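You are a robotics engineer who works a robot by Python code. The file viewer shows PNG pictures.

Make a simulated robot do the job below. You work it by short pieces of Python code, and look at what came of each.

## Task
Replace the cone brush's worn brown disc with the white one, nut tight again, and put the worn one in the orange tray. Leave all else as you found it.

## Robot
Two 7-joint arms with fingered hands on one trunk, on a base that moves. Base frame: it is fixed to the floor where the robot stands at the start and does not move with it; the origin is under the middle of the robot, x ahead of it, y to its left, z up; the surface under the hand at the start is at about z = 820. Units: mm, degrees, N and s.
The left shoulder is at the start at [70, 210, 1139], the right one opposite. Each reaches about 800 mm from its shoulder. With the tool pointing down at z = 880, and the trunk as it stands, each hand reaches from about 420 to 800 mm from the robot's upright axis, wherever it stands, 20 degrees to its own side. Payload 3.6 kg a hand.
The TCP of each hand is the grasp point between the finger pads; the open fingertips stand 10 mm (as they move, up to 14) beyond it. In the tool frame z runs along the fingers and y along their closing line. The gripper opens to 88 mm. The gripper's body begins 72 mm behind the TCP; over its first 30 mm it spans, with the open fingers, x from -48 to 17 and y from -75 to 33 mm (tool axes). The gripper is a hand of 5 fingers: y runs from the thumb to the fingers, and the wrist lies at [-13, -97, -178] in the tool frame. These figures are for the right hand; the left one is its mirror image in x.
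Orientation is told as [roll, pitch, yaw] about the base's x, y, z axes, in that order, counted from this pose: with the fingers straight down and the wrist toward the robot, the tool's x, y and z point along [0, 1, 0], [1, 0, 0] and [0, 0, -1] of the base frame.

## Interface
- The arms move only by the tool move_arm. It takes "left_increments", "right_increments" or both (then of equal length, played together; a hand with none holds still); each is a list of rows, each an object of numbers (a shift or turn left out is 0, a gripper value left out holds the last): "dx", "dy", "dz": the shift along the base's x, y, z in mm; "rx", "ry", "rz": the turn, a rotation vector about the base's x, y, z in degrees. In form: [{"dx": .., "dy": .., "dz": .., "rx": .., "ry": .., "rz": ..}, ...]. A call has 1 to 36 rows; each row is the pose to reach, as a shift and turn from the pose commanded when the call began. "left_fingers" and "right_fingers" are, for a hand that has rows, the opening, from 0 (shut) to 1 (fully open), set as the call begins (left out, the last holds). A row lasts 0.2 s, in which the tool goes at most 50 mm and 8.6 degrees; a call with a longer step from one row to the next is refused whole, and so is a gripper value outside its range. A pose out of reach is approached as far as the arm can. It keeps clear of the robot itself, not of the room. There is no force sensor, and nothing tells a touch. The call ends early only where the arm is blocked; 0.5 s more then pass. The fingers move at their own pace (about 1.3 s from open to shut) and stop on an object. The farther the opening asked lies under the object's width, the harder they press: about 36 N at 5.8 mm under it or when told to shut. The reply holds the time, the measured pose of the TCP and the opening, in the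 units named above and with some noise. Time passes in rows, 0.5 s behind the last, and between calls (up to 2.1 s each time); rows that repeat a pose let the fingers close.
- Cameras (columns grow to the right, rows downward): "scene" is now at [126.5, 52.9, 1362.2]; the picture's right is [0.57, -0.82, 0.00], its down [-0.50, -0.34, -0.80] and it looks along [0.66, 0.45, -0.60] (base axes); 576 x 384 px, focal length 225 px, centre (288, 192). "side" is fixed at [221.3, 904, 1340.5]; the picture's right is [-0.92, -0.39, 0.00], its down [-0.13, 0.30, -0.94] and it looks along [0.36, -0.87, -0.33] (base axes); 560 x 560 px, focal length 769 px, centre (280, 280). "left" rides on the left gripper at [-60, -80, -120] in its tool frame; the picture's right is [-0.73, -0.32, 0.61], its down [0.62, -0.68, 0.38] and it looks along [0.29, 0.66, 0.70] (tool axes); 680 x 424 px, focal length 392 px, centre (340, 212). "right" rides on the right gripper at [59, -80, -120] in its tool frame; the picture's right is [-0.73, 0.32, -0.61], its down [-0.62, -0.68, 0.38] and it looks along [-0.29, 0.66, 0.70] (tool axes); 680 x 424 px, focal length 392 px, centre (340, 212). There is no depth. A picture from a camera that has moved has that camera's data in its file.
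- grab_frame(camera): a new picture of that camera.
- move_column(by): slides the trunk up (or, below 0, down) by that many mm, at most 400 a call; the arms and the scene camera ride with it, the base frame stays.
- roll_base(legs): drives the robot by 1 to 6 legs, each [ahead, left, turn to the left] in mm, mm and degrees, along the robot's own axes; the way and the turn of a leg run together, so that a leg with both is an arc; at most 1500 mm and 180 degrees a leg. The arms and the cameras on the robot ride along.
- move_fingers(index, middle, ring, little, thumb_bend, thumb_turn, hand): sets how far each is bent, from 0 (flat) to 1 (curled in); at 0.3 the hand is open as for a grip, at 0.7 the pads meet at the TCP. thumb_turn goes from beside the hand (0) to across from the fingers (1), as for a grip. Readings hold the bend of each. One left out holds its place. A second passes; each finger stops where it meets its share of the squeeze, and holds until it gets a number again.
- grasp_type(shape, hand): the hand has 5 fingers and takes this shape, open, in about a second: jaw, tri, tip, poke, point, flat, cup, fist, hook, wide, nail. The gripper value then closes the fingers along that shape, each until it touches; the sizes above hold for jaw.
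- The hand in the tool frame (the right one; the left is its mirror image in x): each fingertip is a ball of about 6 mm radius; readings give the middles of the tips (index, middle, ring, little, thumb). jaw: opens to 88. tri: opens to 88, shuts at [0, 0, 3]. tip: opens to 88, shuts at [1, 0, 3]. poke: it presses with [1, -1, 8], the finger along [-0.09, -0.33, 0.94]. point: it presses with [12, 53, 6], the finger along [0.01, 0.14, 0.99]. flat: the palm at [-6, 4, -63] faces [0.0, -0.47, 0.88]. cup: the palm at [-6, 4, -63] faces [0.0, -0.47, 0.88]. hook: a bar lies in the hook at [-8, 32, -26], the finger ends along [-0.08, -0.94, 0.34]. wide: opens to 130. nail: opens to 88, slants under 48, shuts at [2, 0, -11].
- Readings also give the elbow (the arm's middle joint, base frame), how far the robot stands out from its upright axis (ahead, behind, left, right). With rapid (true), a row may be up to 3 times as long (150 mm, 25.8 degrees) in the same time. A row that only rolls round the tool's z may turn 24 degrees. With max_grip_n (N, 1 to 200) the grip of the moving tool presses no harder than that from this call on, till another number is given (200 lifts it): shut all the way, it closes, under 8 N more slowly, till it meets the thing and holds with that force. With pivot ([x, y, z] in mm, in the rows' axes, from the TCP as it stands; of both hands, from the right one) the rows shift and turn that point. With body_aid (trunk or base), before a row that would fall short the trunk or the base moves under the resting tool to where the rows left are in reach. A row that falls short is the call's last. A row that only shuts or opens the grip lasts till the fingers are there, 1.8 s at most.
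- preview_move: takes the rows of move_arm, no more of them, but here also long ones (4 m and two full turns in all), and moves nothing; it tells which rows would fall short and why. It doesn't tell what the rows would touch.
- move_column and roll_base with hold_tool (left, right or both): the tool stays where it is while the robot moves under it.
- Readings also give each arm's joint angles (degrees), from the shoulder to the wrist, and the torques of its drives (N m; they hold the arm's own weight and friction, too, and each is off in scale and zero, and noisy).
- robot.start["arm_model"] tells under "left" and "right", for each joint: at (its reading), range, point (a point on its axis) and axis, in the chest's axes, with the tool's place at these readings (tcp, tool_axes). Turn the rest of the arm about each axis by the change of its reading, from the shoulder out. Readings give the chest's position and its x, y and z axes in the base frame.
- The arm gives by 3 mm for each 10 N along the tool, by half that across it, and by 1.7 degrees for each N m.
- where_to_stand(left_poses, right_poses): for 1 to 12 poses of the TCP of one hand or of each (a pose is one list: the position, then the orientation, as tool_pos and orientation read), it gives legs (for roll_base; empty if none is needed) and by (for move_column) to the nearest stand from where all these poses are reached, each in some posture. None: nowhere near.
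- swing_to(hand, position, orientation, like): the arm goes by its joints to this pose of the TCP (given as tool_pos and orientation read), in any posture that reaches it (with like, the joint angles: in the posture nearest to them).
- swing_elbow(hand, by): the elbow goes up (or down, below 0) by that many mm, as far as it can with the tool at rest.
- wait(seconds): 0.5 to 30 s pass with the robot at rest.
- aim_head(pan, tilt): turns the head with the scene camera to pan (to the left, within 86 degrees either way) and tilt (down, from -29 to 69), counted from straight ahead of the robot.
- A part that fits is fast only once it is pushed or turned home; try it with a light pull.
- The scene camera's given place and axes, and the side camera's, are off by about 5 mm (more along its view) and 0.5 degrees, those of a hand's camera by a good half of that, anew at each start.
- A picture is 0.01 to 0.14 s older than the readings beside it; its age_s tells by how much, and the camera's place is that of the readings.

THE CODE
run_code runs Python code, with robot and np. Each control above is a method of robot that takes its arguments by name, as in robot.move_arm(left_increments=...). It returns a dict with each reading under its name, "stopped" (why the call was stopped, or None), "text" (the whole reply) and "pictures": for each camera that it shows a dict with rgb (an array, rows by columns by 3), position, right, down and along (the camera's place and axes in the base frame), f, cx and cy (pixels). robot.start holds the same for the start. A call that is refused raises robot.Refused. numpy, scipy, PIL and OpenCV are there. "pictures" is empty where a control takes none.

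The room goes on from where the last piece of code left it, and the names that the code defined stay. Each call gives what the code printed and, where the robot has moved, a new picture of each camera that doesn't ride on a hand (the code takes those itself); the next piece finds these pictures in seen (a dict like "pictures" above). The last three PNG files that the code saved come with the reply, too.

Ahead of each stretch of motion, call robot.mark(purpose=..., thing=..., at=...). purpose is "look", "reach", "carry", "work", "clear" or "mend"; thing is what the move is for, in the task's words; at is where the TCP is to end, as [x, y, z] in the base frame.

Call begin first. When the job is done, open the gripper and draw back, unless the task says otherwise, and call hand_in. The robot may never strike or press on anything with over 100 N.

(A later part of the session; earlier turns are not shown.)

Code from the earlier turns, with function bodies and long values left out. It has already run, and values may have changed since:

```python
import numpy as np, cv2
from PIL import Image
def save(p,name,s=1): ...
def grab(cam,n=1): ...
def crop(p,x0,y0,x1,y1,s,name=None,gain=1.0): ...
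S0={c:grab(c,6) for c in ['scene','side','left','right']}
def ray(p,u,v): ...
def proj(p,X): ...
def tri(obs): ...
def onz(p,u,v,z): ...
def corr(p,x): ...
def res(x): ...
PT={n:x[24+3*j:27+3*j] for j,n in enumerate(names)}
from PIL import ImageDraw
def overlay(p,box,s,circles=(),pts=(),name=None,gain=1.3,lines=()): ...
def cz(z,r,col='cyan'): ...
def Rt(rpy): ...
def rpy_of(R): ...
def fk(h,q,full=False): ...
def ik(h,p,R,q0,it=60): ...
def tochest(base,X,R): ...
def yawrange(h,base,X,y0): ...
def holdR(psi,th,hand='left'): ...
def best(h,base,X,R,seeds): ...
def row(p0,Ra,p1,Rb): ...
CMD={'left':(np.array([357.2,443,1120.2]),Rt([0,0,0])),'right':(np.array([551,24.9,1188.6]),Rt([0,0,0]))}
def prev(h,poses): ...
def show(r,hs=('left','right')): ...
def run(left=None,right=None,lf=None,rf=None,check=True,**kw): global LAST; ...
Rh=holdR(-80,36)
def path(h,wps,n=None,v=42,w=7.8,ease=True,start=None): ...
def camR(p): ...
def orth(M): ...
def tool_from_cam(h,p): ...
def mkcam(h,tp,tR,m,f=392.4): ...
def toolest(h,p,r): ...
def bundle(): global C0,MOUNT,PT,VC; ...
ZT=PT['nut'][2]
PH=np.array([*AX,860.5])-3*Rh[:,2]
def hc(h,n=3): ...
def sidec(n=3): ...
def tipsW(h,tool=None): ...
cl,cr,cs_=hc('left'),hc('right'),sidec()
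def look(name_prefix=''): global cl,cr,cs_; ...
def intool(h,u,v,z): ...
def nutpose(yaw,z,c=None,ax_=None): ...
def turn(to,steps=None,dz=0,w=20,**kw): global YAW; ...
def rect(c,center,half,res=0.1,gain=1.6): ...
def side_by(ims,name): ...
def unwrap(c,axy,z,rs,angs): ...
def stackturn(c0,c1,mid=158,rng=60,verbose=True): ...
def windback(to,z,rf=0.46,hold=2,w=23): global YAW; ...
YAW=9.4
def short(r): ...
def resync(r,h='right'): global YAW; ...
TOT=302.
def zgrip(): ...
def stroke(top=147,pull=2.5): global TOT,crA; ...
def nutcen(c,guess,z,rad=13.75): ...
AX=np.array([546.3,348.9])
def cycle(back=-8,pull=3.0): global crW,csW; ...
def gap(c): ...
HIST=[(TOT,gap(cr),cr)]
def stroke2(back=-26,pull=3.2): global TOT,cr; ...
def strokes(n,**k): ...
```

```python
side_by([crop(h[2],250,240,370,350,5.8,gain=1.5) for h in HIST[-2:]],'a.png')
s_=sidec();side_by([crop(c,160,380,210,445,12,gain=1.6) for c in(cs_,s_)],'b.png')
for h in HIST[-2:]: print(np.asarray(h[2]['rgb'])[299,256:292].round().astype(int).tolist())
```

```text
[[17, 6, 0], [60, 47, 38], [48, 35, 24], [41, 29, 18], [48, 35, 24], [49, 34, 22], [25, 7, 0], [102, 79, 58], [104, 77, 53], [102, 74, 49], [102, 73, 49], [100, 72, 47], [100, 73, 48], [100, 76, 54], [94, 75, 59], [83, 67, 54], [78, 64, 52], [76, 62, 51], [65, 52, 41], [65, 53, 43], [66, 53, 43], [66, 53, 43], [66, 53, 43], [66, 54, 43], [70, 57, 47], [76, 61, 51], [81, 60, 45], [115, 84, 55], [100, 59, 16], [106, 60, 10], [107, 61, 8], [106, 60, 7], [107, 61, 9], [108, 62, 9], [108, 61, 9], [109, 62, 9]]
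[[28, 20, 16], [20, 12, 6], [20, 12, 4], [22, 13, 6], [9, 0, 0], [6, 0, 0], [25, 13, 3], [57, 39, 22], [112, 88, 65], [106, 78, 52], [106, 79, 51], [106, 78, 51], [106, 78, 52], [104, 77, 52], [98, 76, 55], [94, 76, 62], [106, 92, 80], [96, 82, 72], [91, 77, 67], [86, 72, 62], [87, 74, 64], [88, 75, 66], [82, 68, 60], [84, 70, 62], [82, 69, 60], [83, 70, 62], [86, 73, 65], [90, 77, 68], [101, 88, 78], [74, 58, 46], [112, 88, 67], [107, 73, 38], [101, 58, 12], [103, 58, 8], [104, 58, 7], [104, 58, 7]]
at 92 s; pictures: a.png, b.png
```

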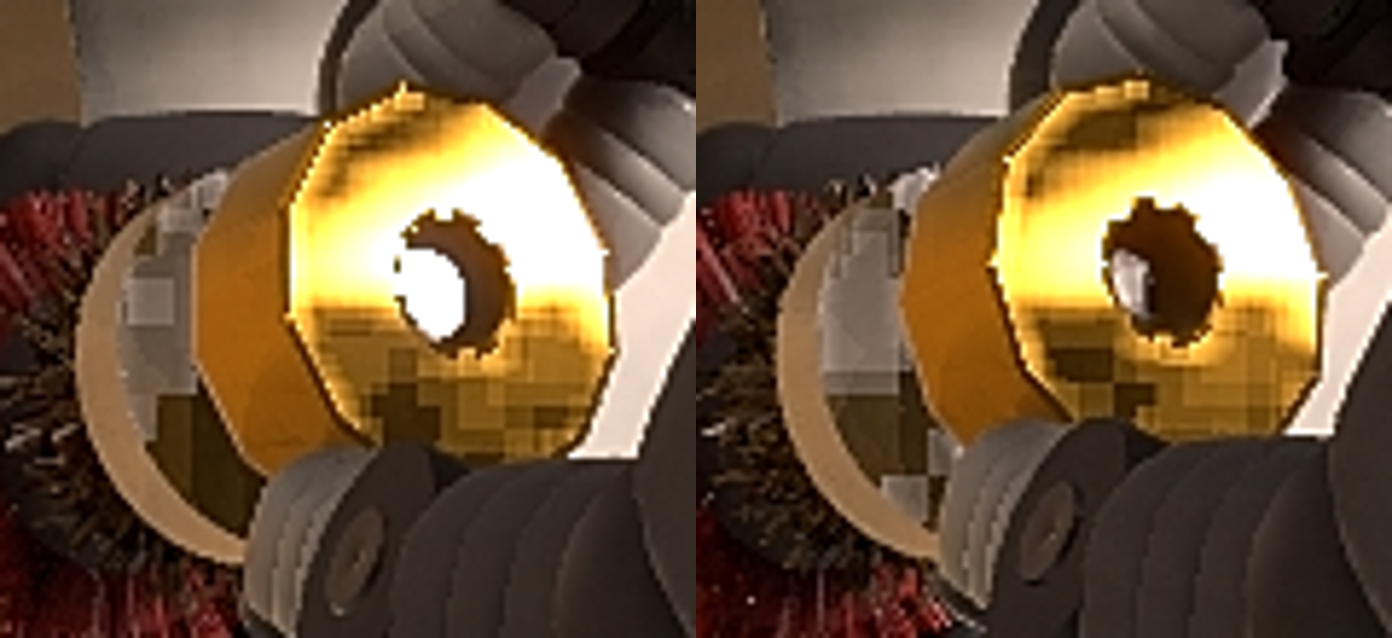

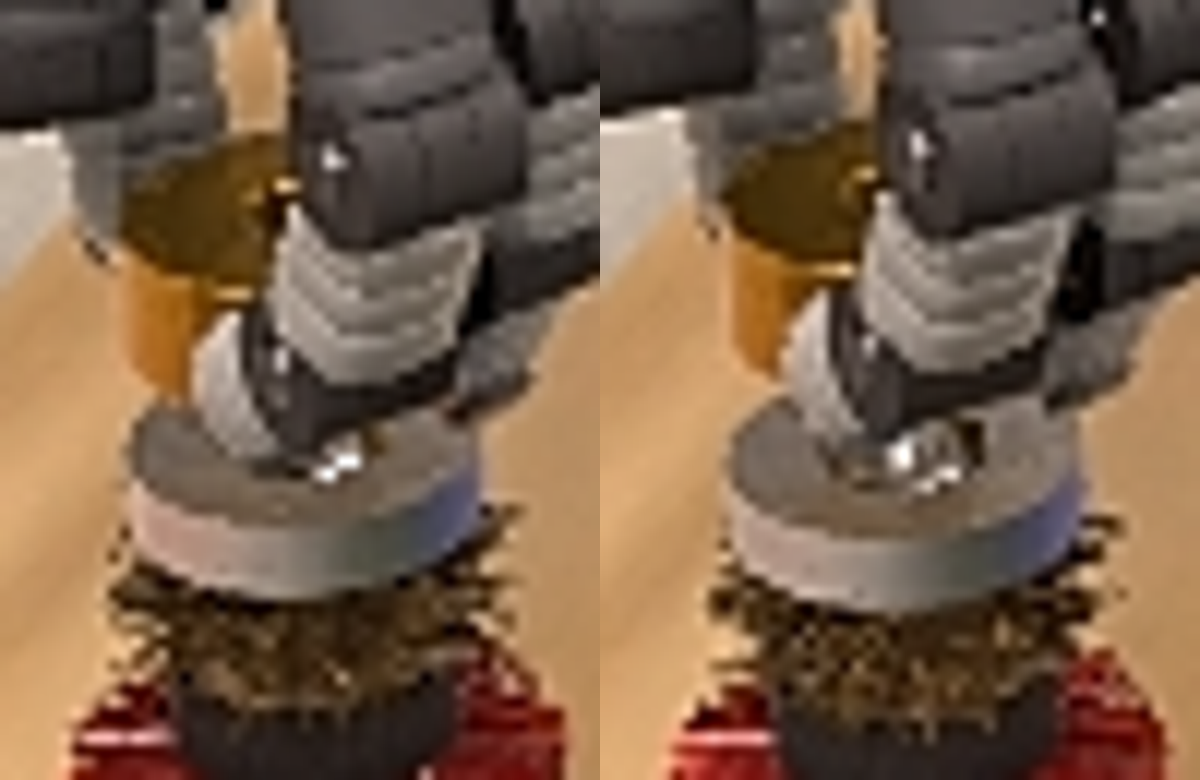

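```python
robot.mark(purpose='carry',thing='nut',at=[548.,232.,843.5])
p,R=CMD['right']
r=run(None,[(p+[0,0,d],R) for d in(1.5,4,8,13,19,25)]);show(r);look()
```

```text
right hand would fall short: row 5, 6 (row 5: joint 5, 6 at its end (1 is at the shoulder); short by 7.0 mm and 0.0 degrees; the last pose is in reach with the trunk moved by 50.0 mm; with body_aid the robot looks for a place from which the rows are in reach)
right fingertips at the last pose, as now bent (base frame): [[530.0, 352.0, 1029.0], [541.0, 364.0, 1029.0], [562.0, 365.0, 1088.0], [568.0, 374.0, 1093.0], [561.0, 341.0, 1030.0]]
Traceback (most recent call last):
  File "code41", line 4, in <module>
    r=run(None,[(p+[0,0,d],R) for d in(1.5,4,8,13,19,25)]);show(r);look()
  File "code13", line 31, in run
    if 'fall short' in t: print(t);raise RuntimeError('would fall short')
                                   ^^^^^^^^^^^^^^^^^^^^^^^^^^^^^^^^^^^^^^
RuntimeError: would fall short
at 92 s; pictures: scene, side
```

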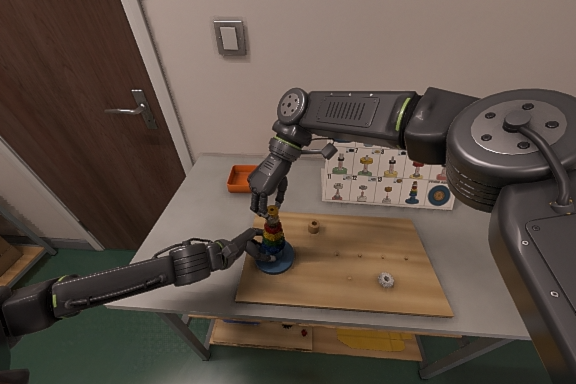

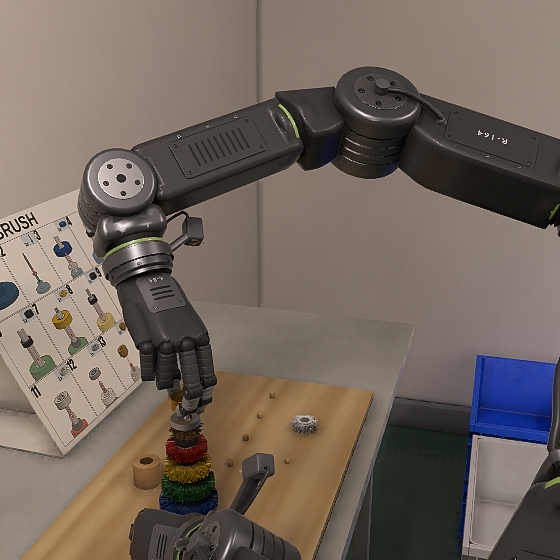

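```python
z0=CMD['right'][0][2]
rows=[nutpose(y,z0+d) for y,d in[(147,1.5),(147,4),(147,7),(144,11),(138,16),(131,21),(127,24)]]
r=run(None,rows);YAW=127;print(short(r));show(r);look()
```

```text
[]
left pos [546.1, 353.2, 862.8] cmd [546.8 353.2 862.3] ori [-54.0, 0.1, 10.0] open 31.9 
   tips [[-7.5, 23.3, 3.6], [6.4, 22.7, 3.0], [-0.1, -23.2, 1.2]] 
   q [26.3, 62.0, -56.4, 127.4, 16.1, -31.2, 110.3] 
   tau [6.71, 5.47, 5.49, 4.7, -0.19, 0.5, -0.11]
right pos [548.1, 350.2, 1030.8] cmd [ 547.5  349.3 1031.8] ori [0.0, -0.1, 127.2] open 18.2 
   tips [[8.7, 15.9, 2.6], [-7.1, 13.4, 4.6], [0.2, -17.0, 3.7]] 
   q [114.0, 4.0, -113.3, 71.9, 156.9, -67.3, -78.4] 
   tau [12.81, 2.36, 6.82, -3.58, 0.23, 0.16, 0.02]
t 93.5 chest [94.6, 249.0, 1136.6] stopped None
at 93 s; pictures: scene, side, a.png, b.png
```

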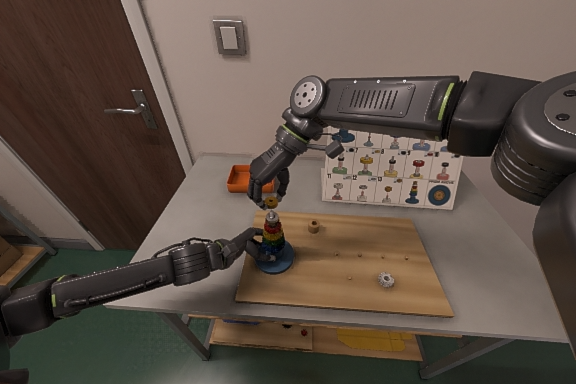

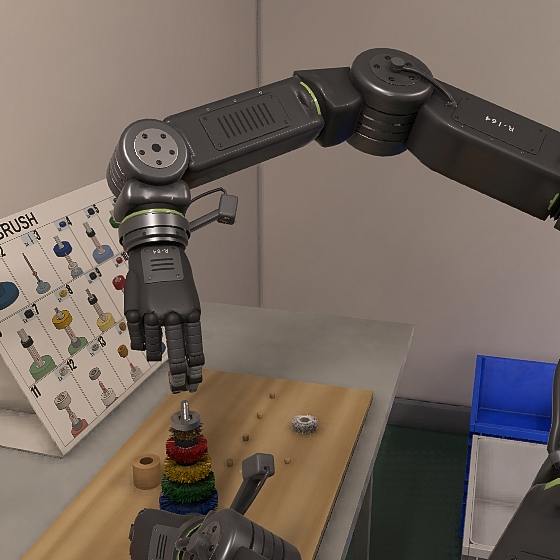

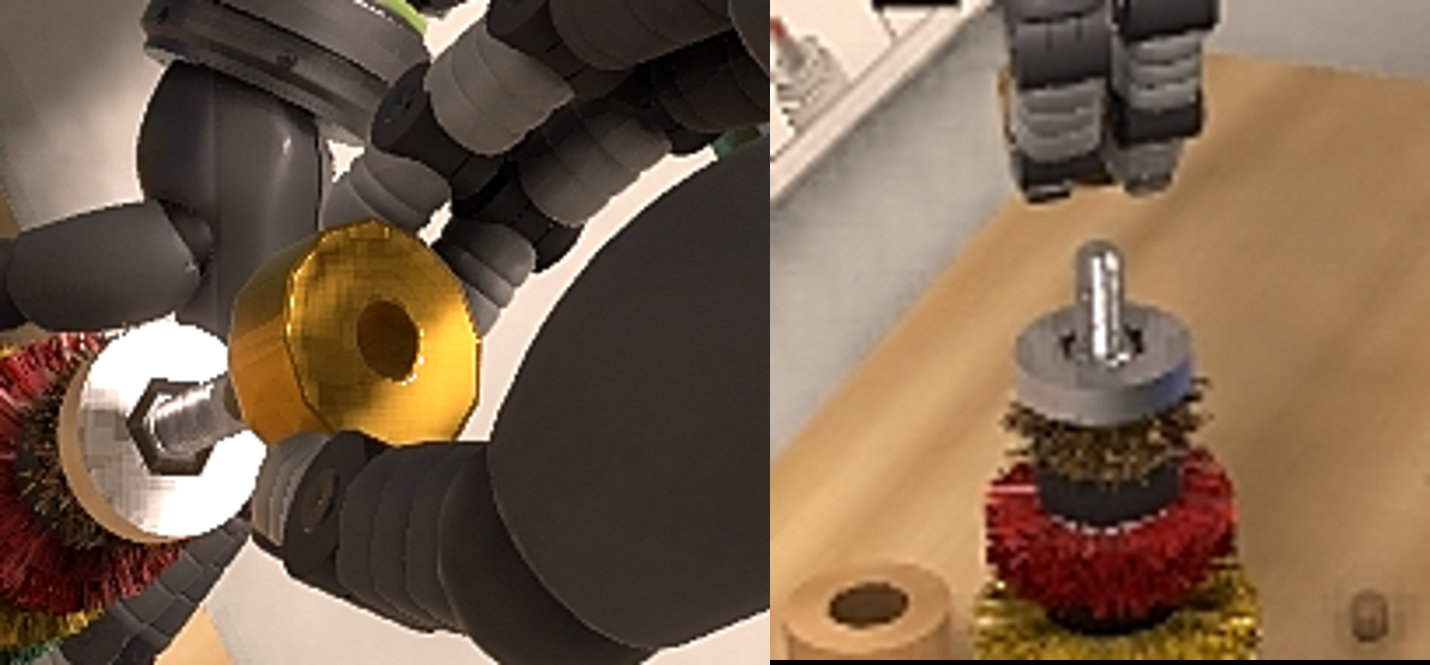

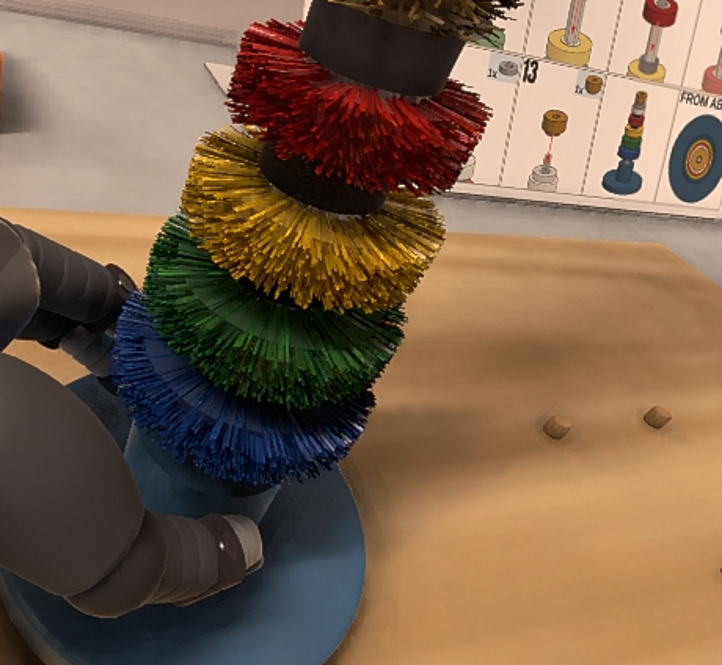

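```python
crN=cr;csN=cs_
def grid(im,half,step=5):
    im=Image.fromarray(im);d=ImageDraw.Draw(im);n=im.width
    for k in np.arange(-half//step*step,half+1,step):
        t=n/2-k*n/(2*half);c='cyan' if k==0 else (0,160,160)
        for s in range(0,n,12): d.point((t,s),fill=c);d.point((s,t),fill=c)
    return im
side_by([grid(rect(cr,[*AX,ZT-15],18,.06,1.0),18),grid(rect(VC['right0']|{'rgb':S0['right']['rgb']},PT['white'],18,.06,1.3),18)],'c.png')
print('nut in tool',intool('right',220+386/3.5,190+341/3.5,-2))
NUTXY=np.array([548.,232.])
robot.mark(purpose='carry',thing='nut',at=[548.,232.,843.5])
pr=path('right',[nutpose(108,1030,ax_=[547,295]),nutpose(75,950,ax_=[548,236]),nutpose(55,853,ax_=NUTXY)])
print(len(pr));r=run(None,pr);YAW=55;print(short(r));show(r,['right'])
cr=hc('right');cs_=sidec();ax=NUTXY
overlay(cr,(180,170,460,400),3.5,[cz(830.5,9,'red')],[(PT['peg1'],'red')],name='a.png')
overlay(cs_,(140,380,300,530),6,[cz(830.5,9,'red')],name='b.png')
```

```text
nut in tool [ 1.75677213  0.51535781 -2.        ]
11
[]
right pos [549.5, 231.0, 854.2] cmd [548.8 231.  853. ] ori [0.0, 0.3, 55.1] open 18.5 
   tips [[6.7, 15.8, 3.4], [-7.8, 13.4, 2.4], [0.6, -15.6, 1.9]] 
   q [106.1, 27.9, -130.0, 114.4, 53.3, -26.0, 55.8] 
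   tau [10.16, -0.6, 7.12, -1.28, -0.27, 0.3, 0.03]
t 96.5 chest [94.1, 246.9, 1138.8] stopped None
at 97 s; pictures: scene, side, c.png, a.png, b.png
```

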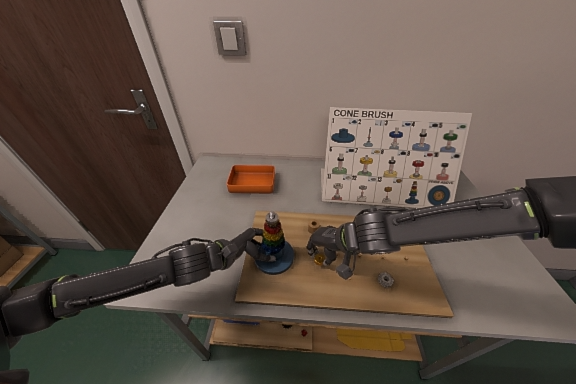

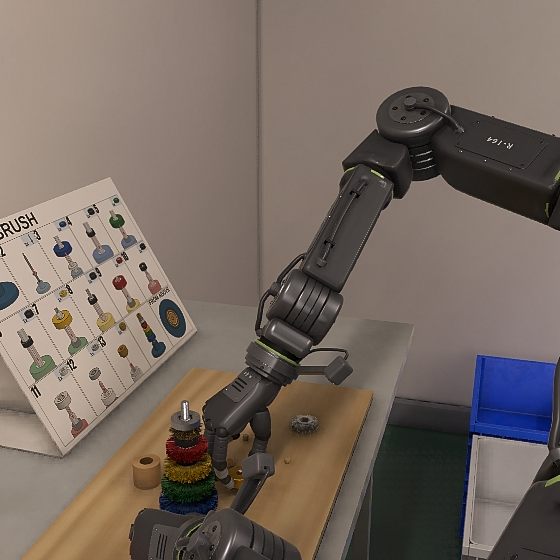

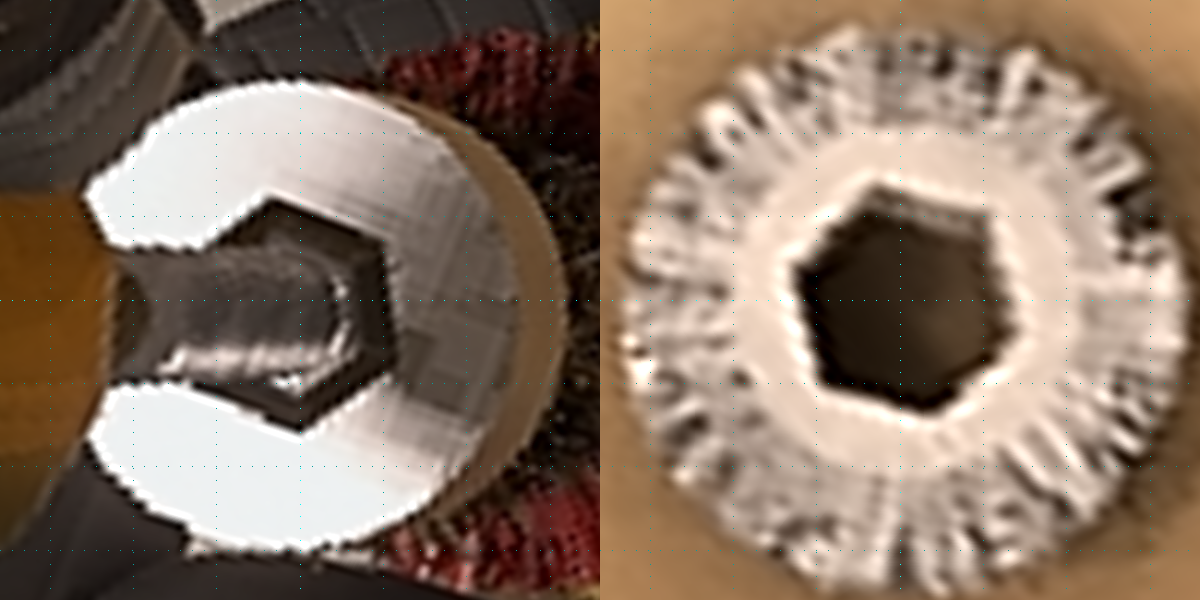

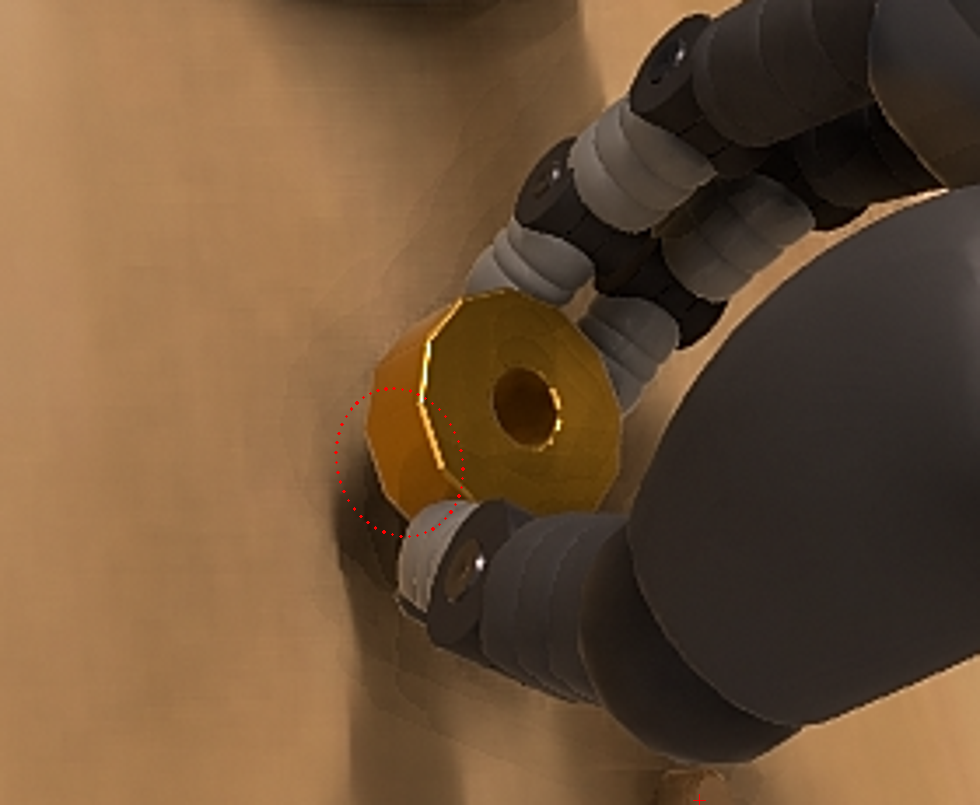

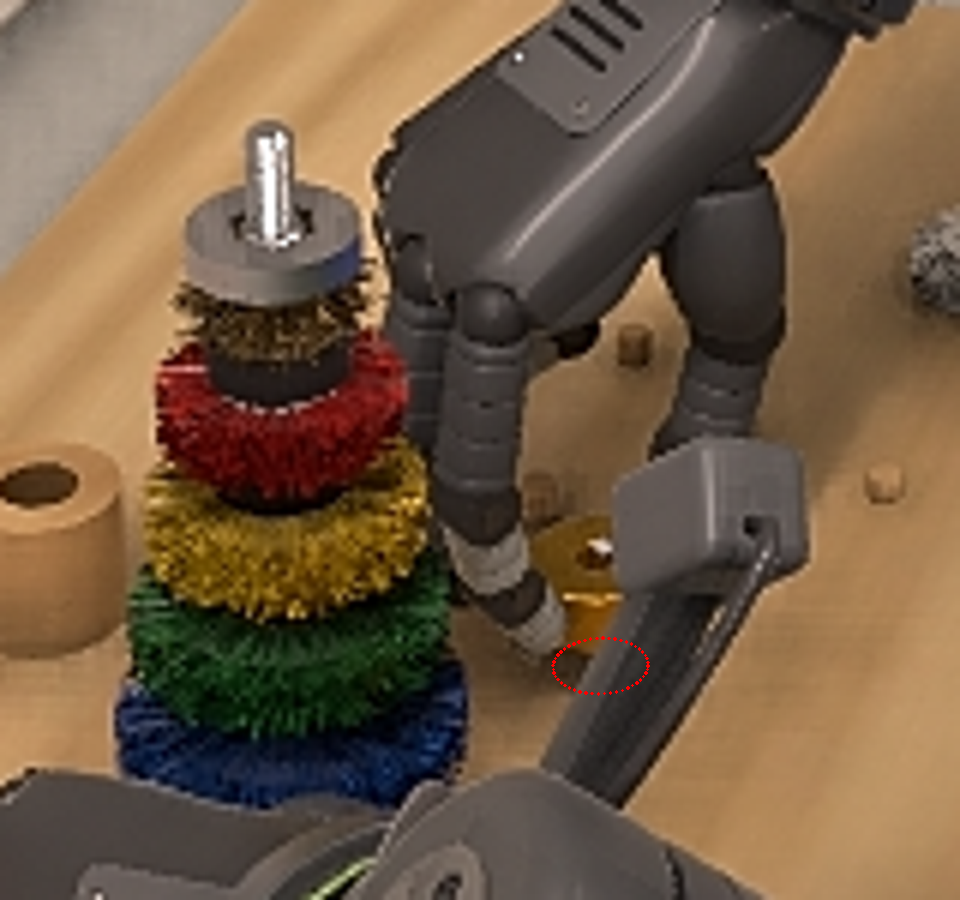

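```python
robot.mark(purpose='carry',thing='nut',at=[548.,232.,843.])
r=run(None,[nutpose(55,z,ax_=NUTXY) for z in(848.5,845,843,842)]);show(r,['right'])
cr=hc('right');crop(cr,250,220,400,350,4,'a.png',1.5)
robot.mark(purpose='clear',thing='nut',at=[548.,232.,843.])
r=run(None,[CMD['right']],rf=0.5);show(r,['right']);NUTPOSE=CMD['right']
crNut=hc('right');side_by([crop(c,250,220,400,350,4.5,gain=1.5) for c in(cr,crNut)],'a.png')
```

```text
right pos [548.3, 231.6, 843.6] cmd [548.8 231.  842. ] ori [-0.2, 0.2, 54.9] open 18.6 
   tips [[6.7, 15.8, 3.4], [-7.8, 13.4, 2.4], [-1.0, -15.8, 1.6]] 
   q [103.9, 28.0, -129.3, 113.7, 51.1, -26.5, 56.4] 
   tau [8.4, -1.98, 5.53, -1.04, -0.18, 0.26, -0.08]
t 97.6 chest [93.7, 246.7, 1139.0] stopped None
right pos [549.5, 232.1, 842.2] cmd [548.8 231.  842. ] ori [-0.1, 0.2, 55.1] open 43.8 
   tips [[8.1, 27.3, 3.0], [-6.7, 27.8, 2.6], [0.2, -28.6, 1.8]] 
   q [103.6, 28.0, -129.3, 113.6, 50.9, -26.5, 56.4] 
   tau [9.94, -0.69, 6.2, -0.83, -0.26, 0.25, 0.04]
t 99.5 chest [94.0, 246.9, 1138.8] stopped None
at 100 s; pictures: scene, side, a.png
```

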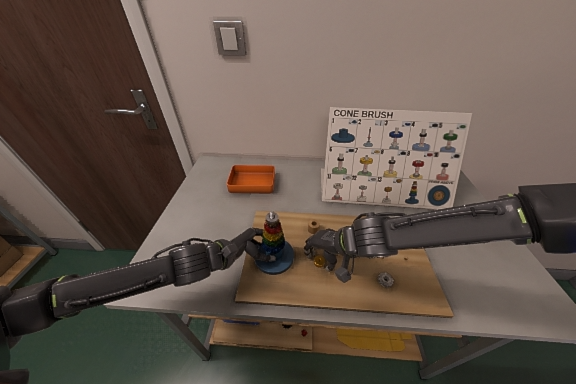

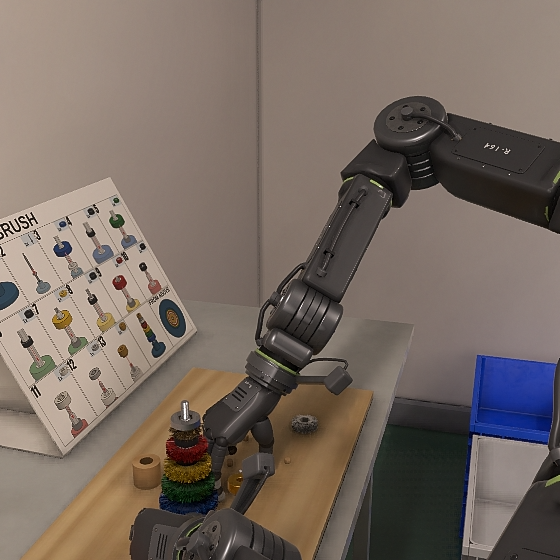

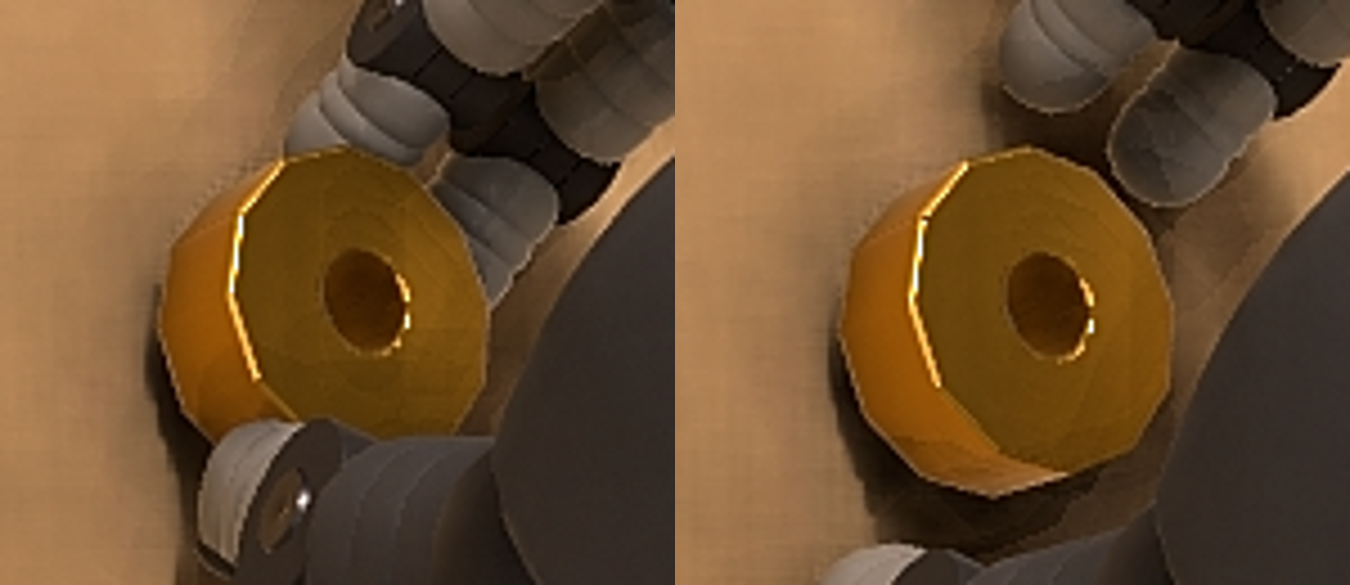

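```python
AX=np.array([545.9,349.1])
robot.mark(purpose='reach',thing='washer',at=[*map(float,AX),988.])
pr=path('right',[nutpose(54,875,ax_=NUTXY),nutpose(40,975,ax_=[548,250]),nutpose(27,1028,ax_=[547,305]),nutpose(18,1022,ax_=AX),nutpose(17,998,ax_=AX)],v=40)
r=run(None,pr,rf=0.48);YAW=17;print(short(r));show(r,['right'])
cr=hc('right');cs_=sidec();ax=AX
a=overlay(cr,(220,200,400,380),4,[cz(ZT-15,13.75),cz(ZT-21,13.75),cz(ZT+1.5,3,'red')],gain=1.5);b=overlay(cs_,(140,370,230,460),8,[cz(ZT-15,13.75),cz(ZT-21,13.75),cz(ZT+1.5,3,'red')],[(t,'red') for t in tipsW('right',cr['tool'])],gain=1.5)
side_by([a,b],'a.png');print(cr['tool'][0],tipsW('right',cr['tool']).round(1))
grid(rect(cr,[*AX,ZT-15],18,.05,1.5),18).save('b.png')
```

```text
[]
right pos [547.6, 347.7, 998.7] cmd [545.9 347.8 998. ] ori [0.1, 0.0, 17.1] open 42.6 
   tips [[7.4, 26.8, 3.3], [-8.3, 26.7, 2.2], [0.6, -27.9, 2.1]] 
   q [122.9, 4.1, -114.0, 107.4, 75.9, -58.1, 93.8] 
   tau [9.56, 2.01, 5.99, -4.02, -0.44, 0.1, 0.01]
t 101.9 chest [95.3, 247.5, 1138.4] stopped None
[547.12660995 348.2360843  998.24521243] [[570.6 363.2 994.9]
 [575.1 348.2 996. ]
 [520.3 340.6 996.2]]
at 102 s; pictures: scene, side, a.png, b.png
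```

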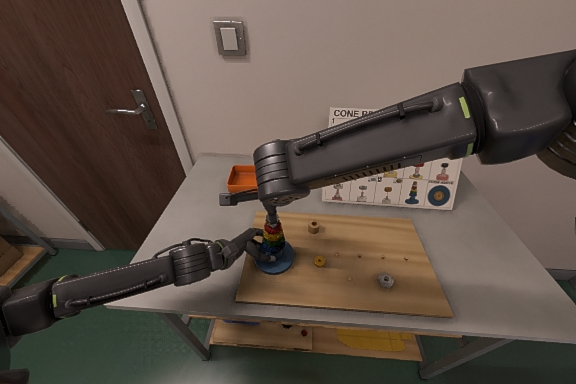

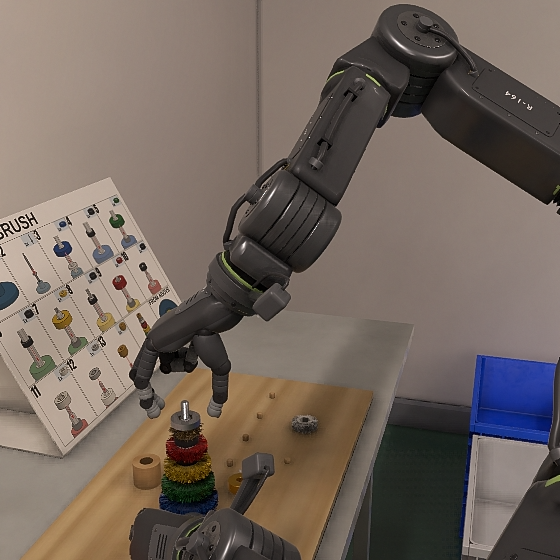

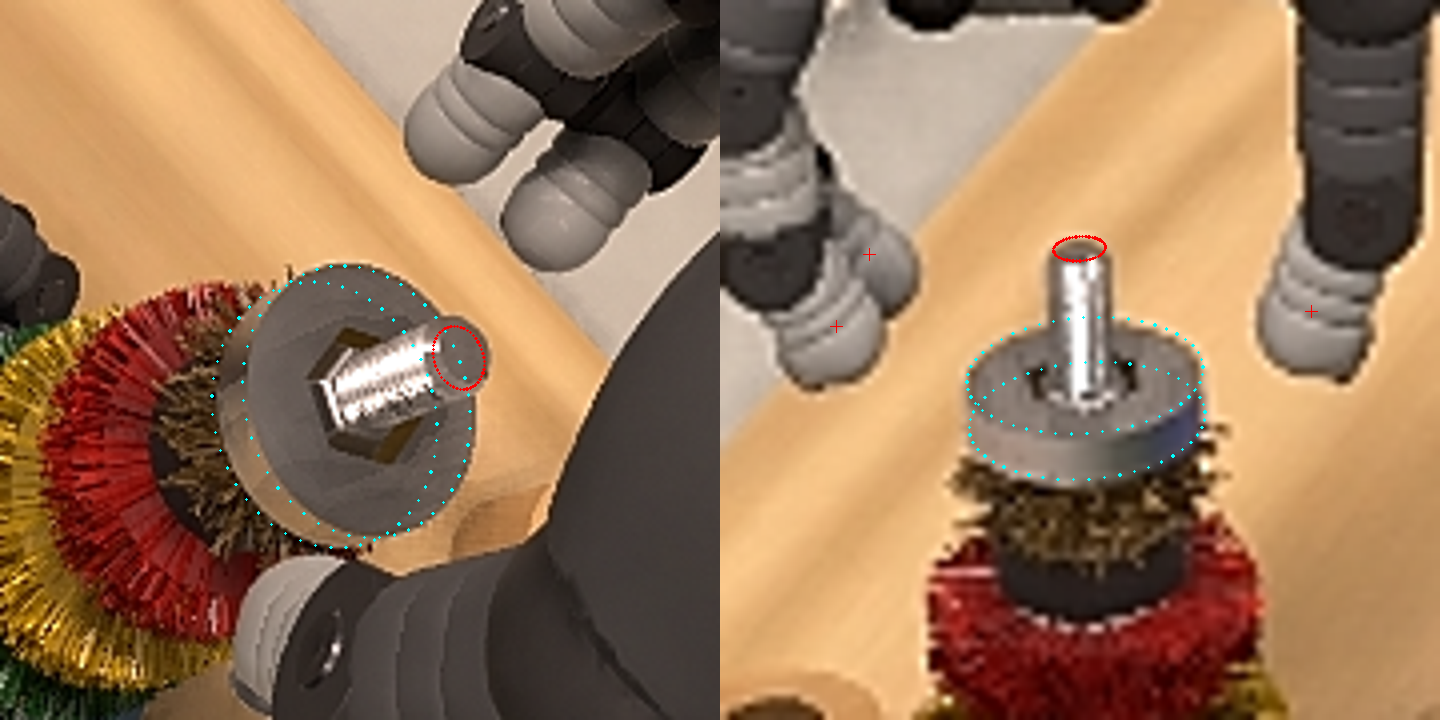

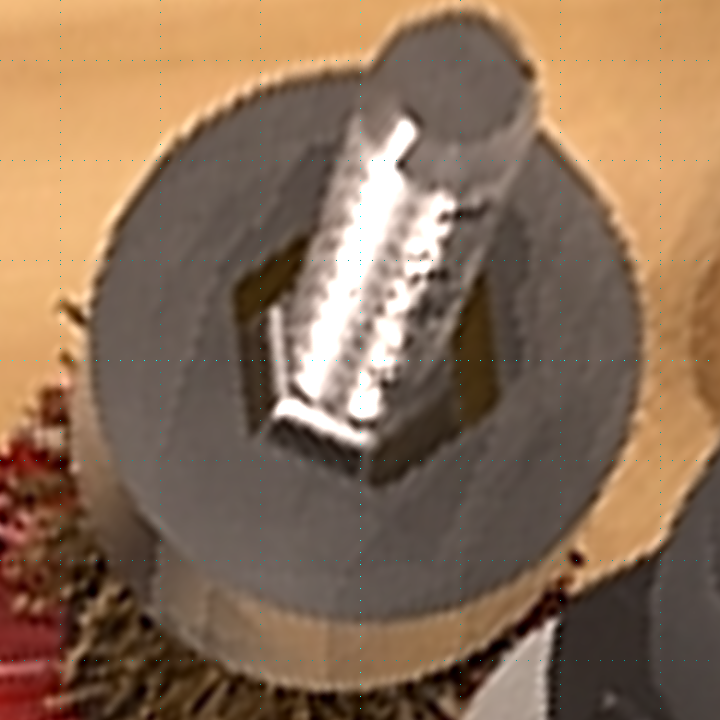

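```python
R=CMD['right'][1];pw=np.array([545.4,347.5,987.9])
r=run(None,[(pw+[0.2,0.1,5],R),(pw+[0,0,1.5],R),(pw,R)],rf=0.42);show(r,['right'])
crW0=hc('right');csW0=sidec();print(crW0['tool'][0],tipsW('right',crW0['tool']).round(1))
r=run(None,[CMD['right']],rf=0,max_grip_n=6);show(r,['right'])
cr=hc('right');cs_=sidec();WPOSE=CMD['right']
side_by([crop(c,250,220,400,350,4.5,gain=1.6) for c in(crW0,cr)],'a.png')
side_by([crop(c,145,385,225,455,8,gain=1.6) for c in(csW0,cs_)],'b.png')
```

```text
right pos [545.6, 348.2, 987.0] cmd [545.4 347.5 987.9] ori [0.1, 0.0, 17.2] open 36.1 
   tips [[6.9, 24.6, 2.3], [-7.9, 23.7, 4.2], [-0.1, -25.6, 3.2]] 
   q [121.8, 3.8, -114.8, 107.9, 74.0, -57.8, 95.3] 
   tau [9.29, 2.06, 6.05, -3.83, -0.46, 0.07, -0.02]
t 103.1 chest [95.3, 247.5, 1138.4] stopped None
[545.8475693  347.77118694 986.38755176] [[567.3 361.6 984.1]
 [570.8 347.2 982.2]
 [521.4 340.1 983.2]]
right pos [545.7, 348.1, 987.4] cmd [545.4 347.5 987.9] ori [0.1, 0.0, 17.2] open 24.0 
   tips [[6.6, 17.1, 2.3], [-8.4, 15.5, 3.1], [0.4, -16.1, 1.9]] 
   q [121.8, 3.8, -114.8, 107.9, 74.1, -57.8, 95.2] 
   tau [9.48, 2.66, 5.85, -2.84, -0.32, 0.02, 0.0]
t 104.6 chest [95.2, 247.4, 1138.4] stopped None
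at 105 s; pictures: scene, side, a.png, b.png
```

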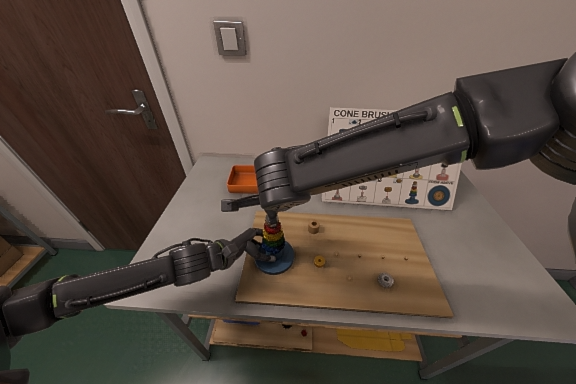

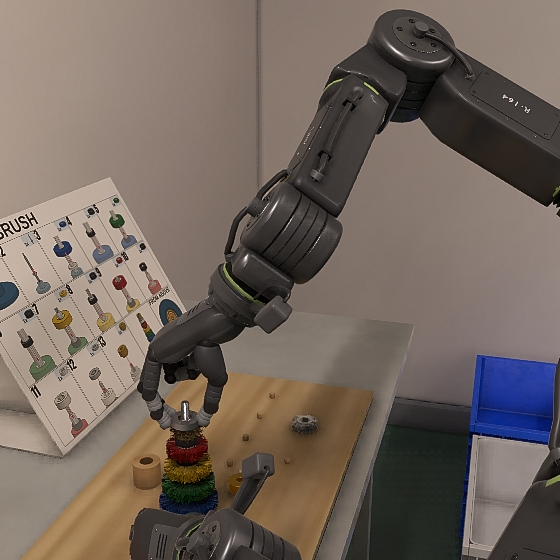

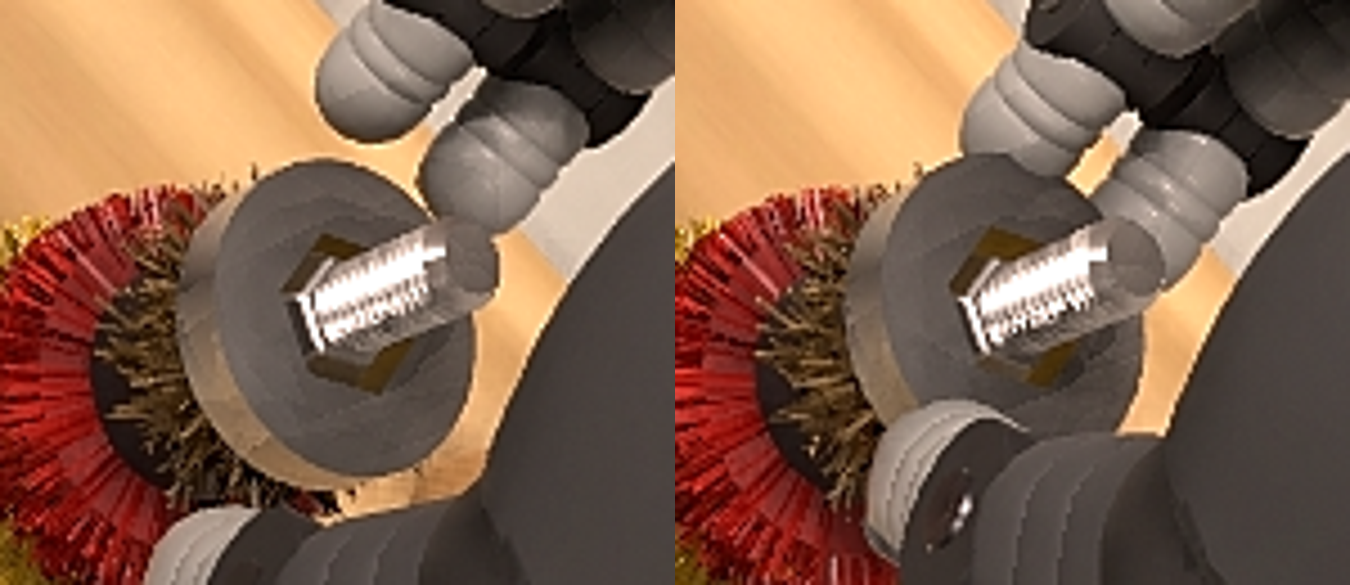

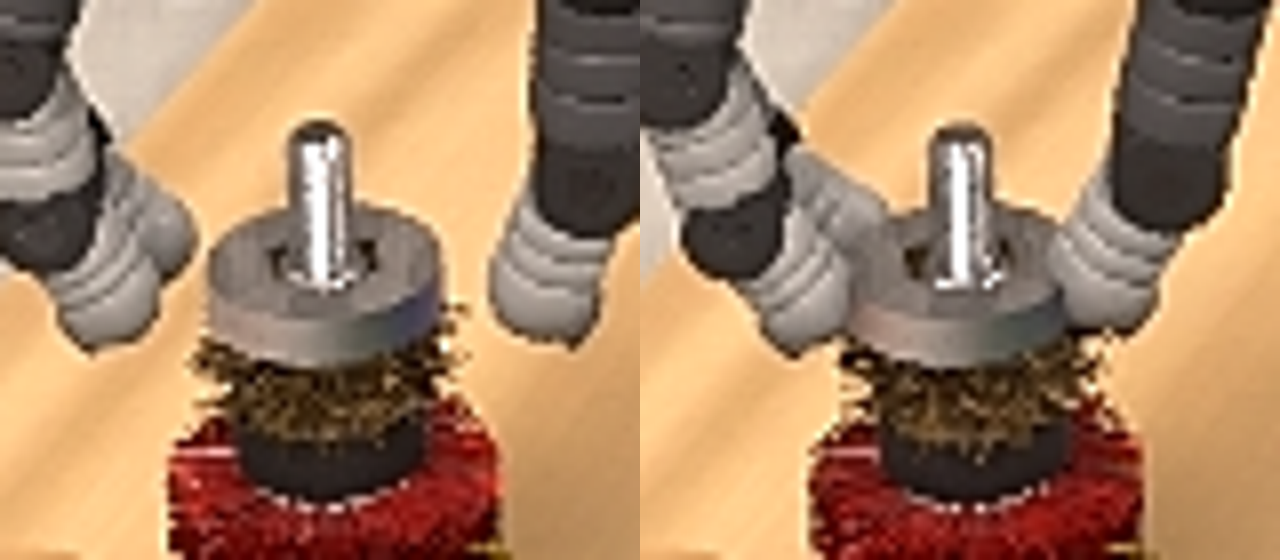

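```python
crW1=cr
robot.mark(purpose='carry',thing='washer',at=[545.4,347.5,1025.])
r=run(None,[(pw+[0,0,d],R) for d in(1.5,4,8,12)]);show(r,['right'])
cr=hc('right');cs_=sidec()
side_by([crop(cr,230,220,400,360,4.4,gain=1.6),crop(cs_,145,375,225,452,8,gain=1.6)],'a.png')
```

```text
right pos [544.6, 347.6, 998.8] cmd [545.4 347.5 999.9] ori [0.1, 0.0, 17.2] open 21.3 
   tips [[6.6, 17.1, 2.3], [-7.7, 14.7, 3.4], [-0.3, -15.6, 2.7]] 
   q [123.6, 4.1, -114.5, 107.9, 76.3, -57.5, 94.0] 
   tau [9.97, 3.49, 6.29, -4.15, -0.36, -0.02, 0.0]
t 105.9 chest [95.3, 247.4, 1138.0] stopped None
at 106 s; pictures: scene, side, a.png
```

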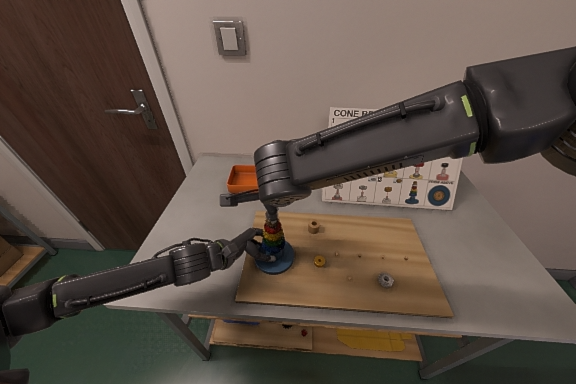

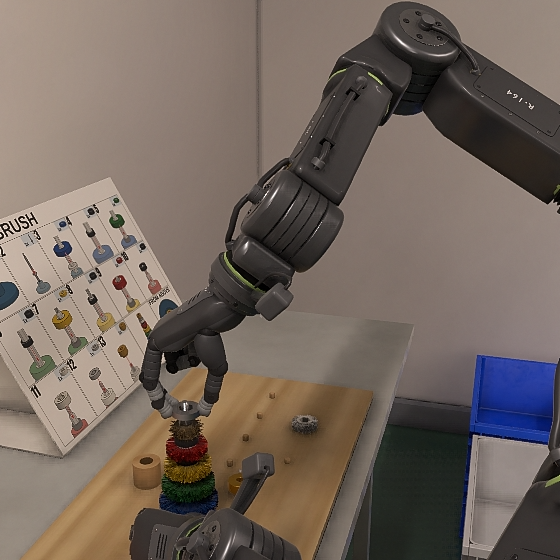

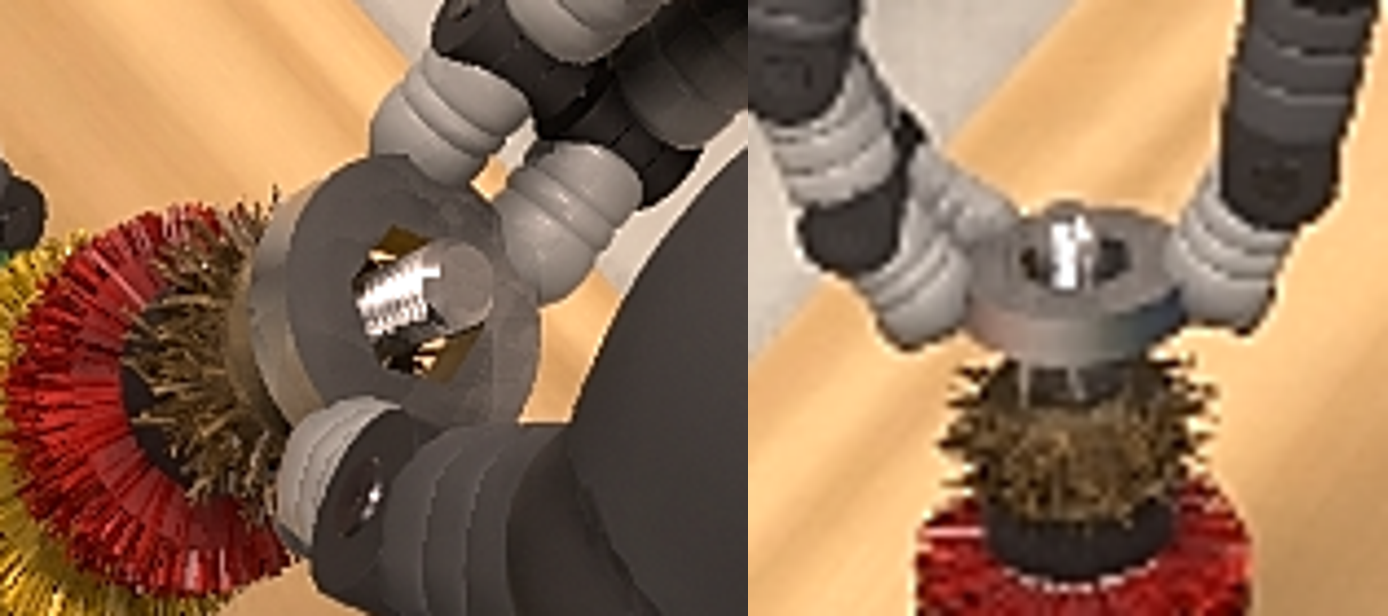

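```python
crW2=cr
PARK=(np.array([640.,-40.,1040.]),Rt([0,0,30]))
pr=[(pw+[0,0,d],R) for d in(18,27,36)]
pr+=path('right',[(np.array([570,250,1040.]),Rt([0,0,20])),PARK],start=pr[-1],v=44)
LY=-40
pl=[CMD['left']]*3+path('left',[(PH-Rh[:,2]*70,Rh),([535,440,975],Rt([-25,0,-15])),([545,400,1032],Rt([-4,0,-35])),([*AX,1026],Rt([0,0,LY])),([*AX,1000],Rt([0,0,LY]))],v=36)
print(len(pl),len(pr))
for i,(p,R_) in enumerate(pl):
    T=[p+R_@np.array(t) for t in([-7,37,3],[7,37,3],[0,-37,2],[0,55,-40],[22,-5,-45],[-60,-80,-120])]
    print(i,p.round(),[(int(np.hypot(*(t[:2]-AX))),int(t[2])) for t in T],pr[min(i,len(pr)-1)][0].round())
print(robot.preview_move(left_increments=[row(*CMD['left'],*x) for x in pl],right_increments=[row(*CMD['right'],*x) for x in pr+[pr[-1]]*(len(pl)-len(pr))])['text'])
```

```text
18 14
0 [547. 353. 862.] [(38, 866), (39, 854), (35, 861), (67, 885), (53, 870), (102, 981)] [ 545.  348. 1006.]
1 [547. 353. 862.] [(38, 866), (39, 854), (35, 861), (67, 885), (53, 870), (102, 981)] [ 545.  348. 1015.]
2 [547. 353. 862.] [(38, 866), (39, 854), (35, 861), (67, 885), (53, 870), (102, 981)] [ 545.  348. 1024.]
3 [544. 367. 871.] [(40, 875), (43, 864), (39, 870), (75, 894), (67, 880), (112, 990)] [ 550.  328. 1028.]
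4 [539. 396. 890.] [(55, 894), (61, 882), (57, 889), (97, 913), (96, 899), (134, 1009)] [ 560.  288. 1036.]
5 [536. 417. 916.] [(72, 920), (80, 909), (76, 914), (115, 940), (118, 926), (150, 1036)] [ 571.  248. 1040.]
6 [536. 427. 933.] [(78, 936), (87, 926), (87, 930), (118, 961), (127, 947), (152, 1057)] [ 581.  207. 1040.]
7 [535. 433. 944.] [(80, 947), (90, 937), (95, 941), (117, 975), (130, 962), (151, 1071)] [ 590.  167. 1040.]
8 [535. 437. 954.] [(80, 956), (91, 948), (101, 951), (114, 987), (132, 977), (148, 1084)] [ 600.  126. 1040.]
9 [535. 439. 964.] [(79, 965), (91, 958), (106, 961), (109, 999), (132, 991), (144, 1096)] [ 610.   86. 1040.]
10 [535. 440. 977.] [(77, 976), (89, 970), (110, 974), (103, 1012), (129, 1008), (139, 1110)] [ 620.   45. 1040.]
11 [537. 436. 993.] [(70, 992), (84, 988), (108, 991), (92, 1030), (122, 1028), (132, 1126)] [ 630.    5. 1040.]
12 [ 540.  428. 1011.] [(61, 1009), (74, 1006), (102, 1008), (79, 1049), (109, 1049), (125, 1141)] [ 637.  -26. 1040.]
13 [ 543.  416. 1026.] [(48, 1023), (62, 1021), (92, 1023), (64, 1065), (93, 1067), (117, 1152)] [ 640.  -40. 1040.]
14 [ 545.  394. 1032.] [(30, 1029), (44, 1028), (73, 1029), (47, 1071), (68, 1075), (108, 1155)] [ 640.  -40. 1040.]
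15 [ 546.  360. 1029.] [(30, 1026), (33, 1026), (44, 1027), (48, 1069), (33, 1073), (100, 1149)] [ 640.  -40. 1040.]
16 [ 546.  349. 1012.] [(37, 1008), (37, 1008), (36, 1009), (54, 1051), (22, 1056), (99, 1131)] [ 640.  -40. 1040.]
17 [ 546.  349. 1000.] [(37, 997), (37, 997), (36, 998), (54, 1040), (22, 1045), (99, 1120)] [ 640.  -40. 1040.]
every row is in reach
left fingertips at the last pose, as now bent (base frame): [[559.0, 328.0, 998.0], [568.0, 339.0, 997.0], [557.0, 368.0, 1056.0], [562.0, 376.0, 1060.0], [527.0, 364.0, 998.0]]
right fingertips at the last pose, as now bent (base frame): [[651.0, -25.0, 1037.0], [657.0, -39.0, 1037.0], [647.0, -60.0, 1093.0], [651.0, -69.0, 1098.0], [626.0, -48.0, 1038.0]]
at 106 s; pictures: scene, side
```

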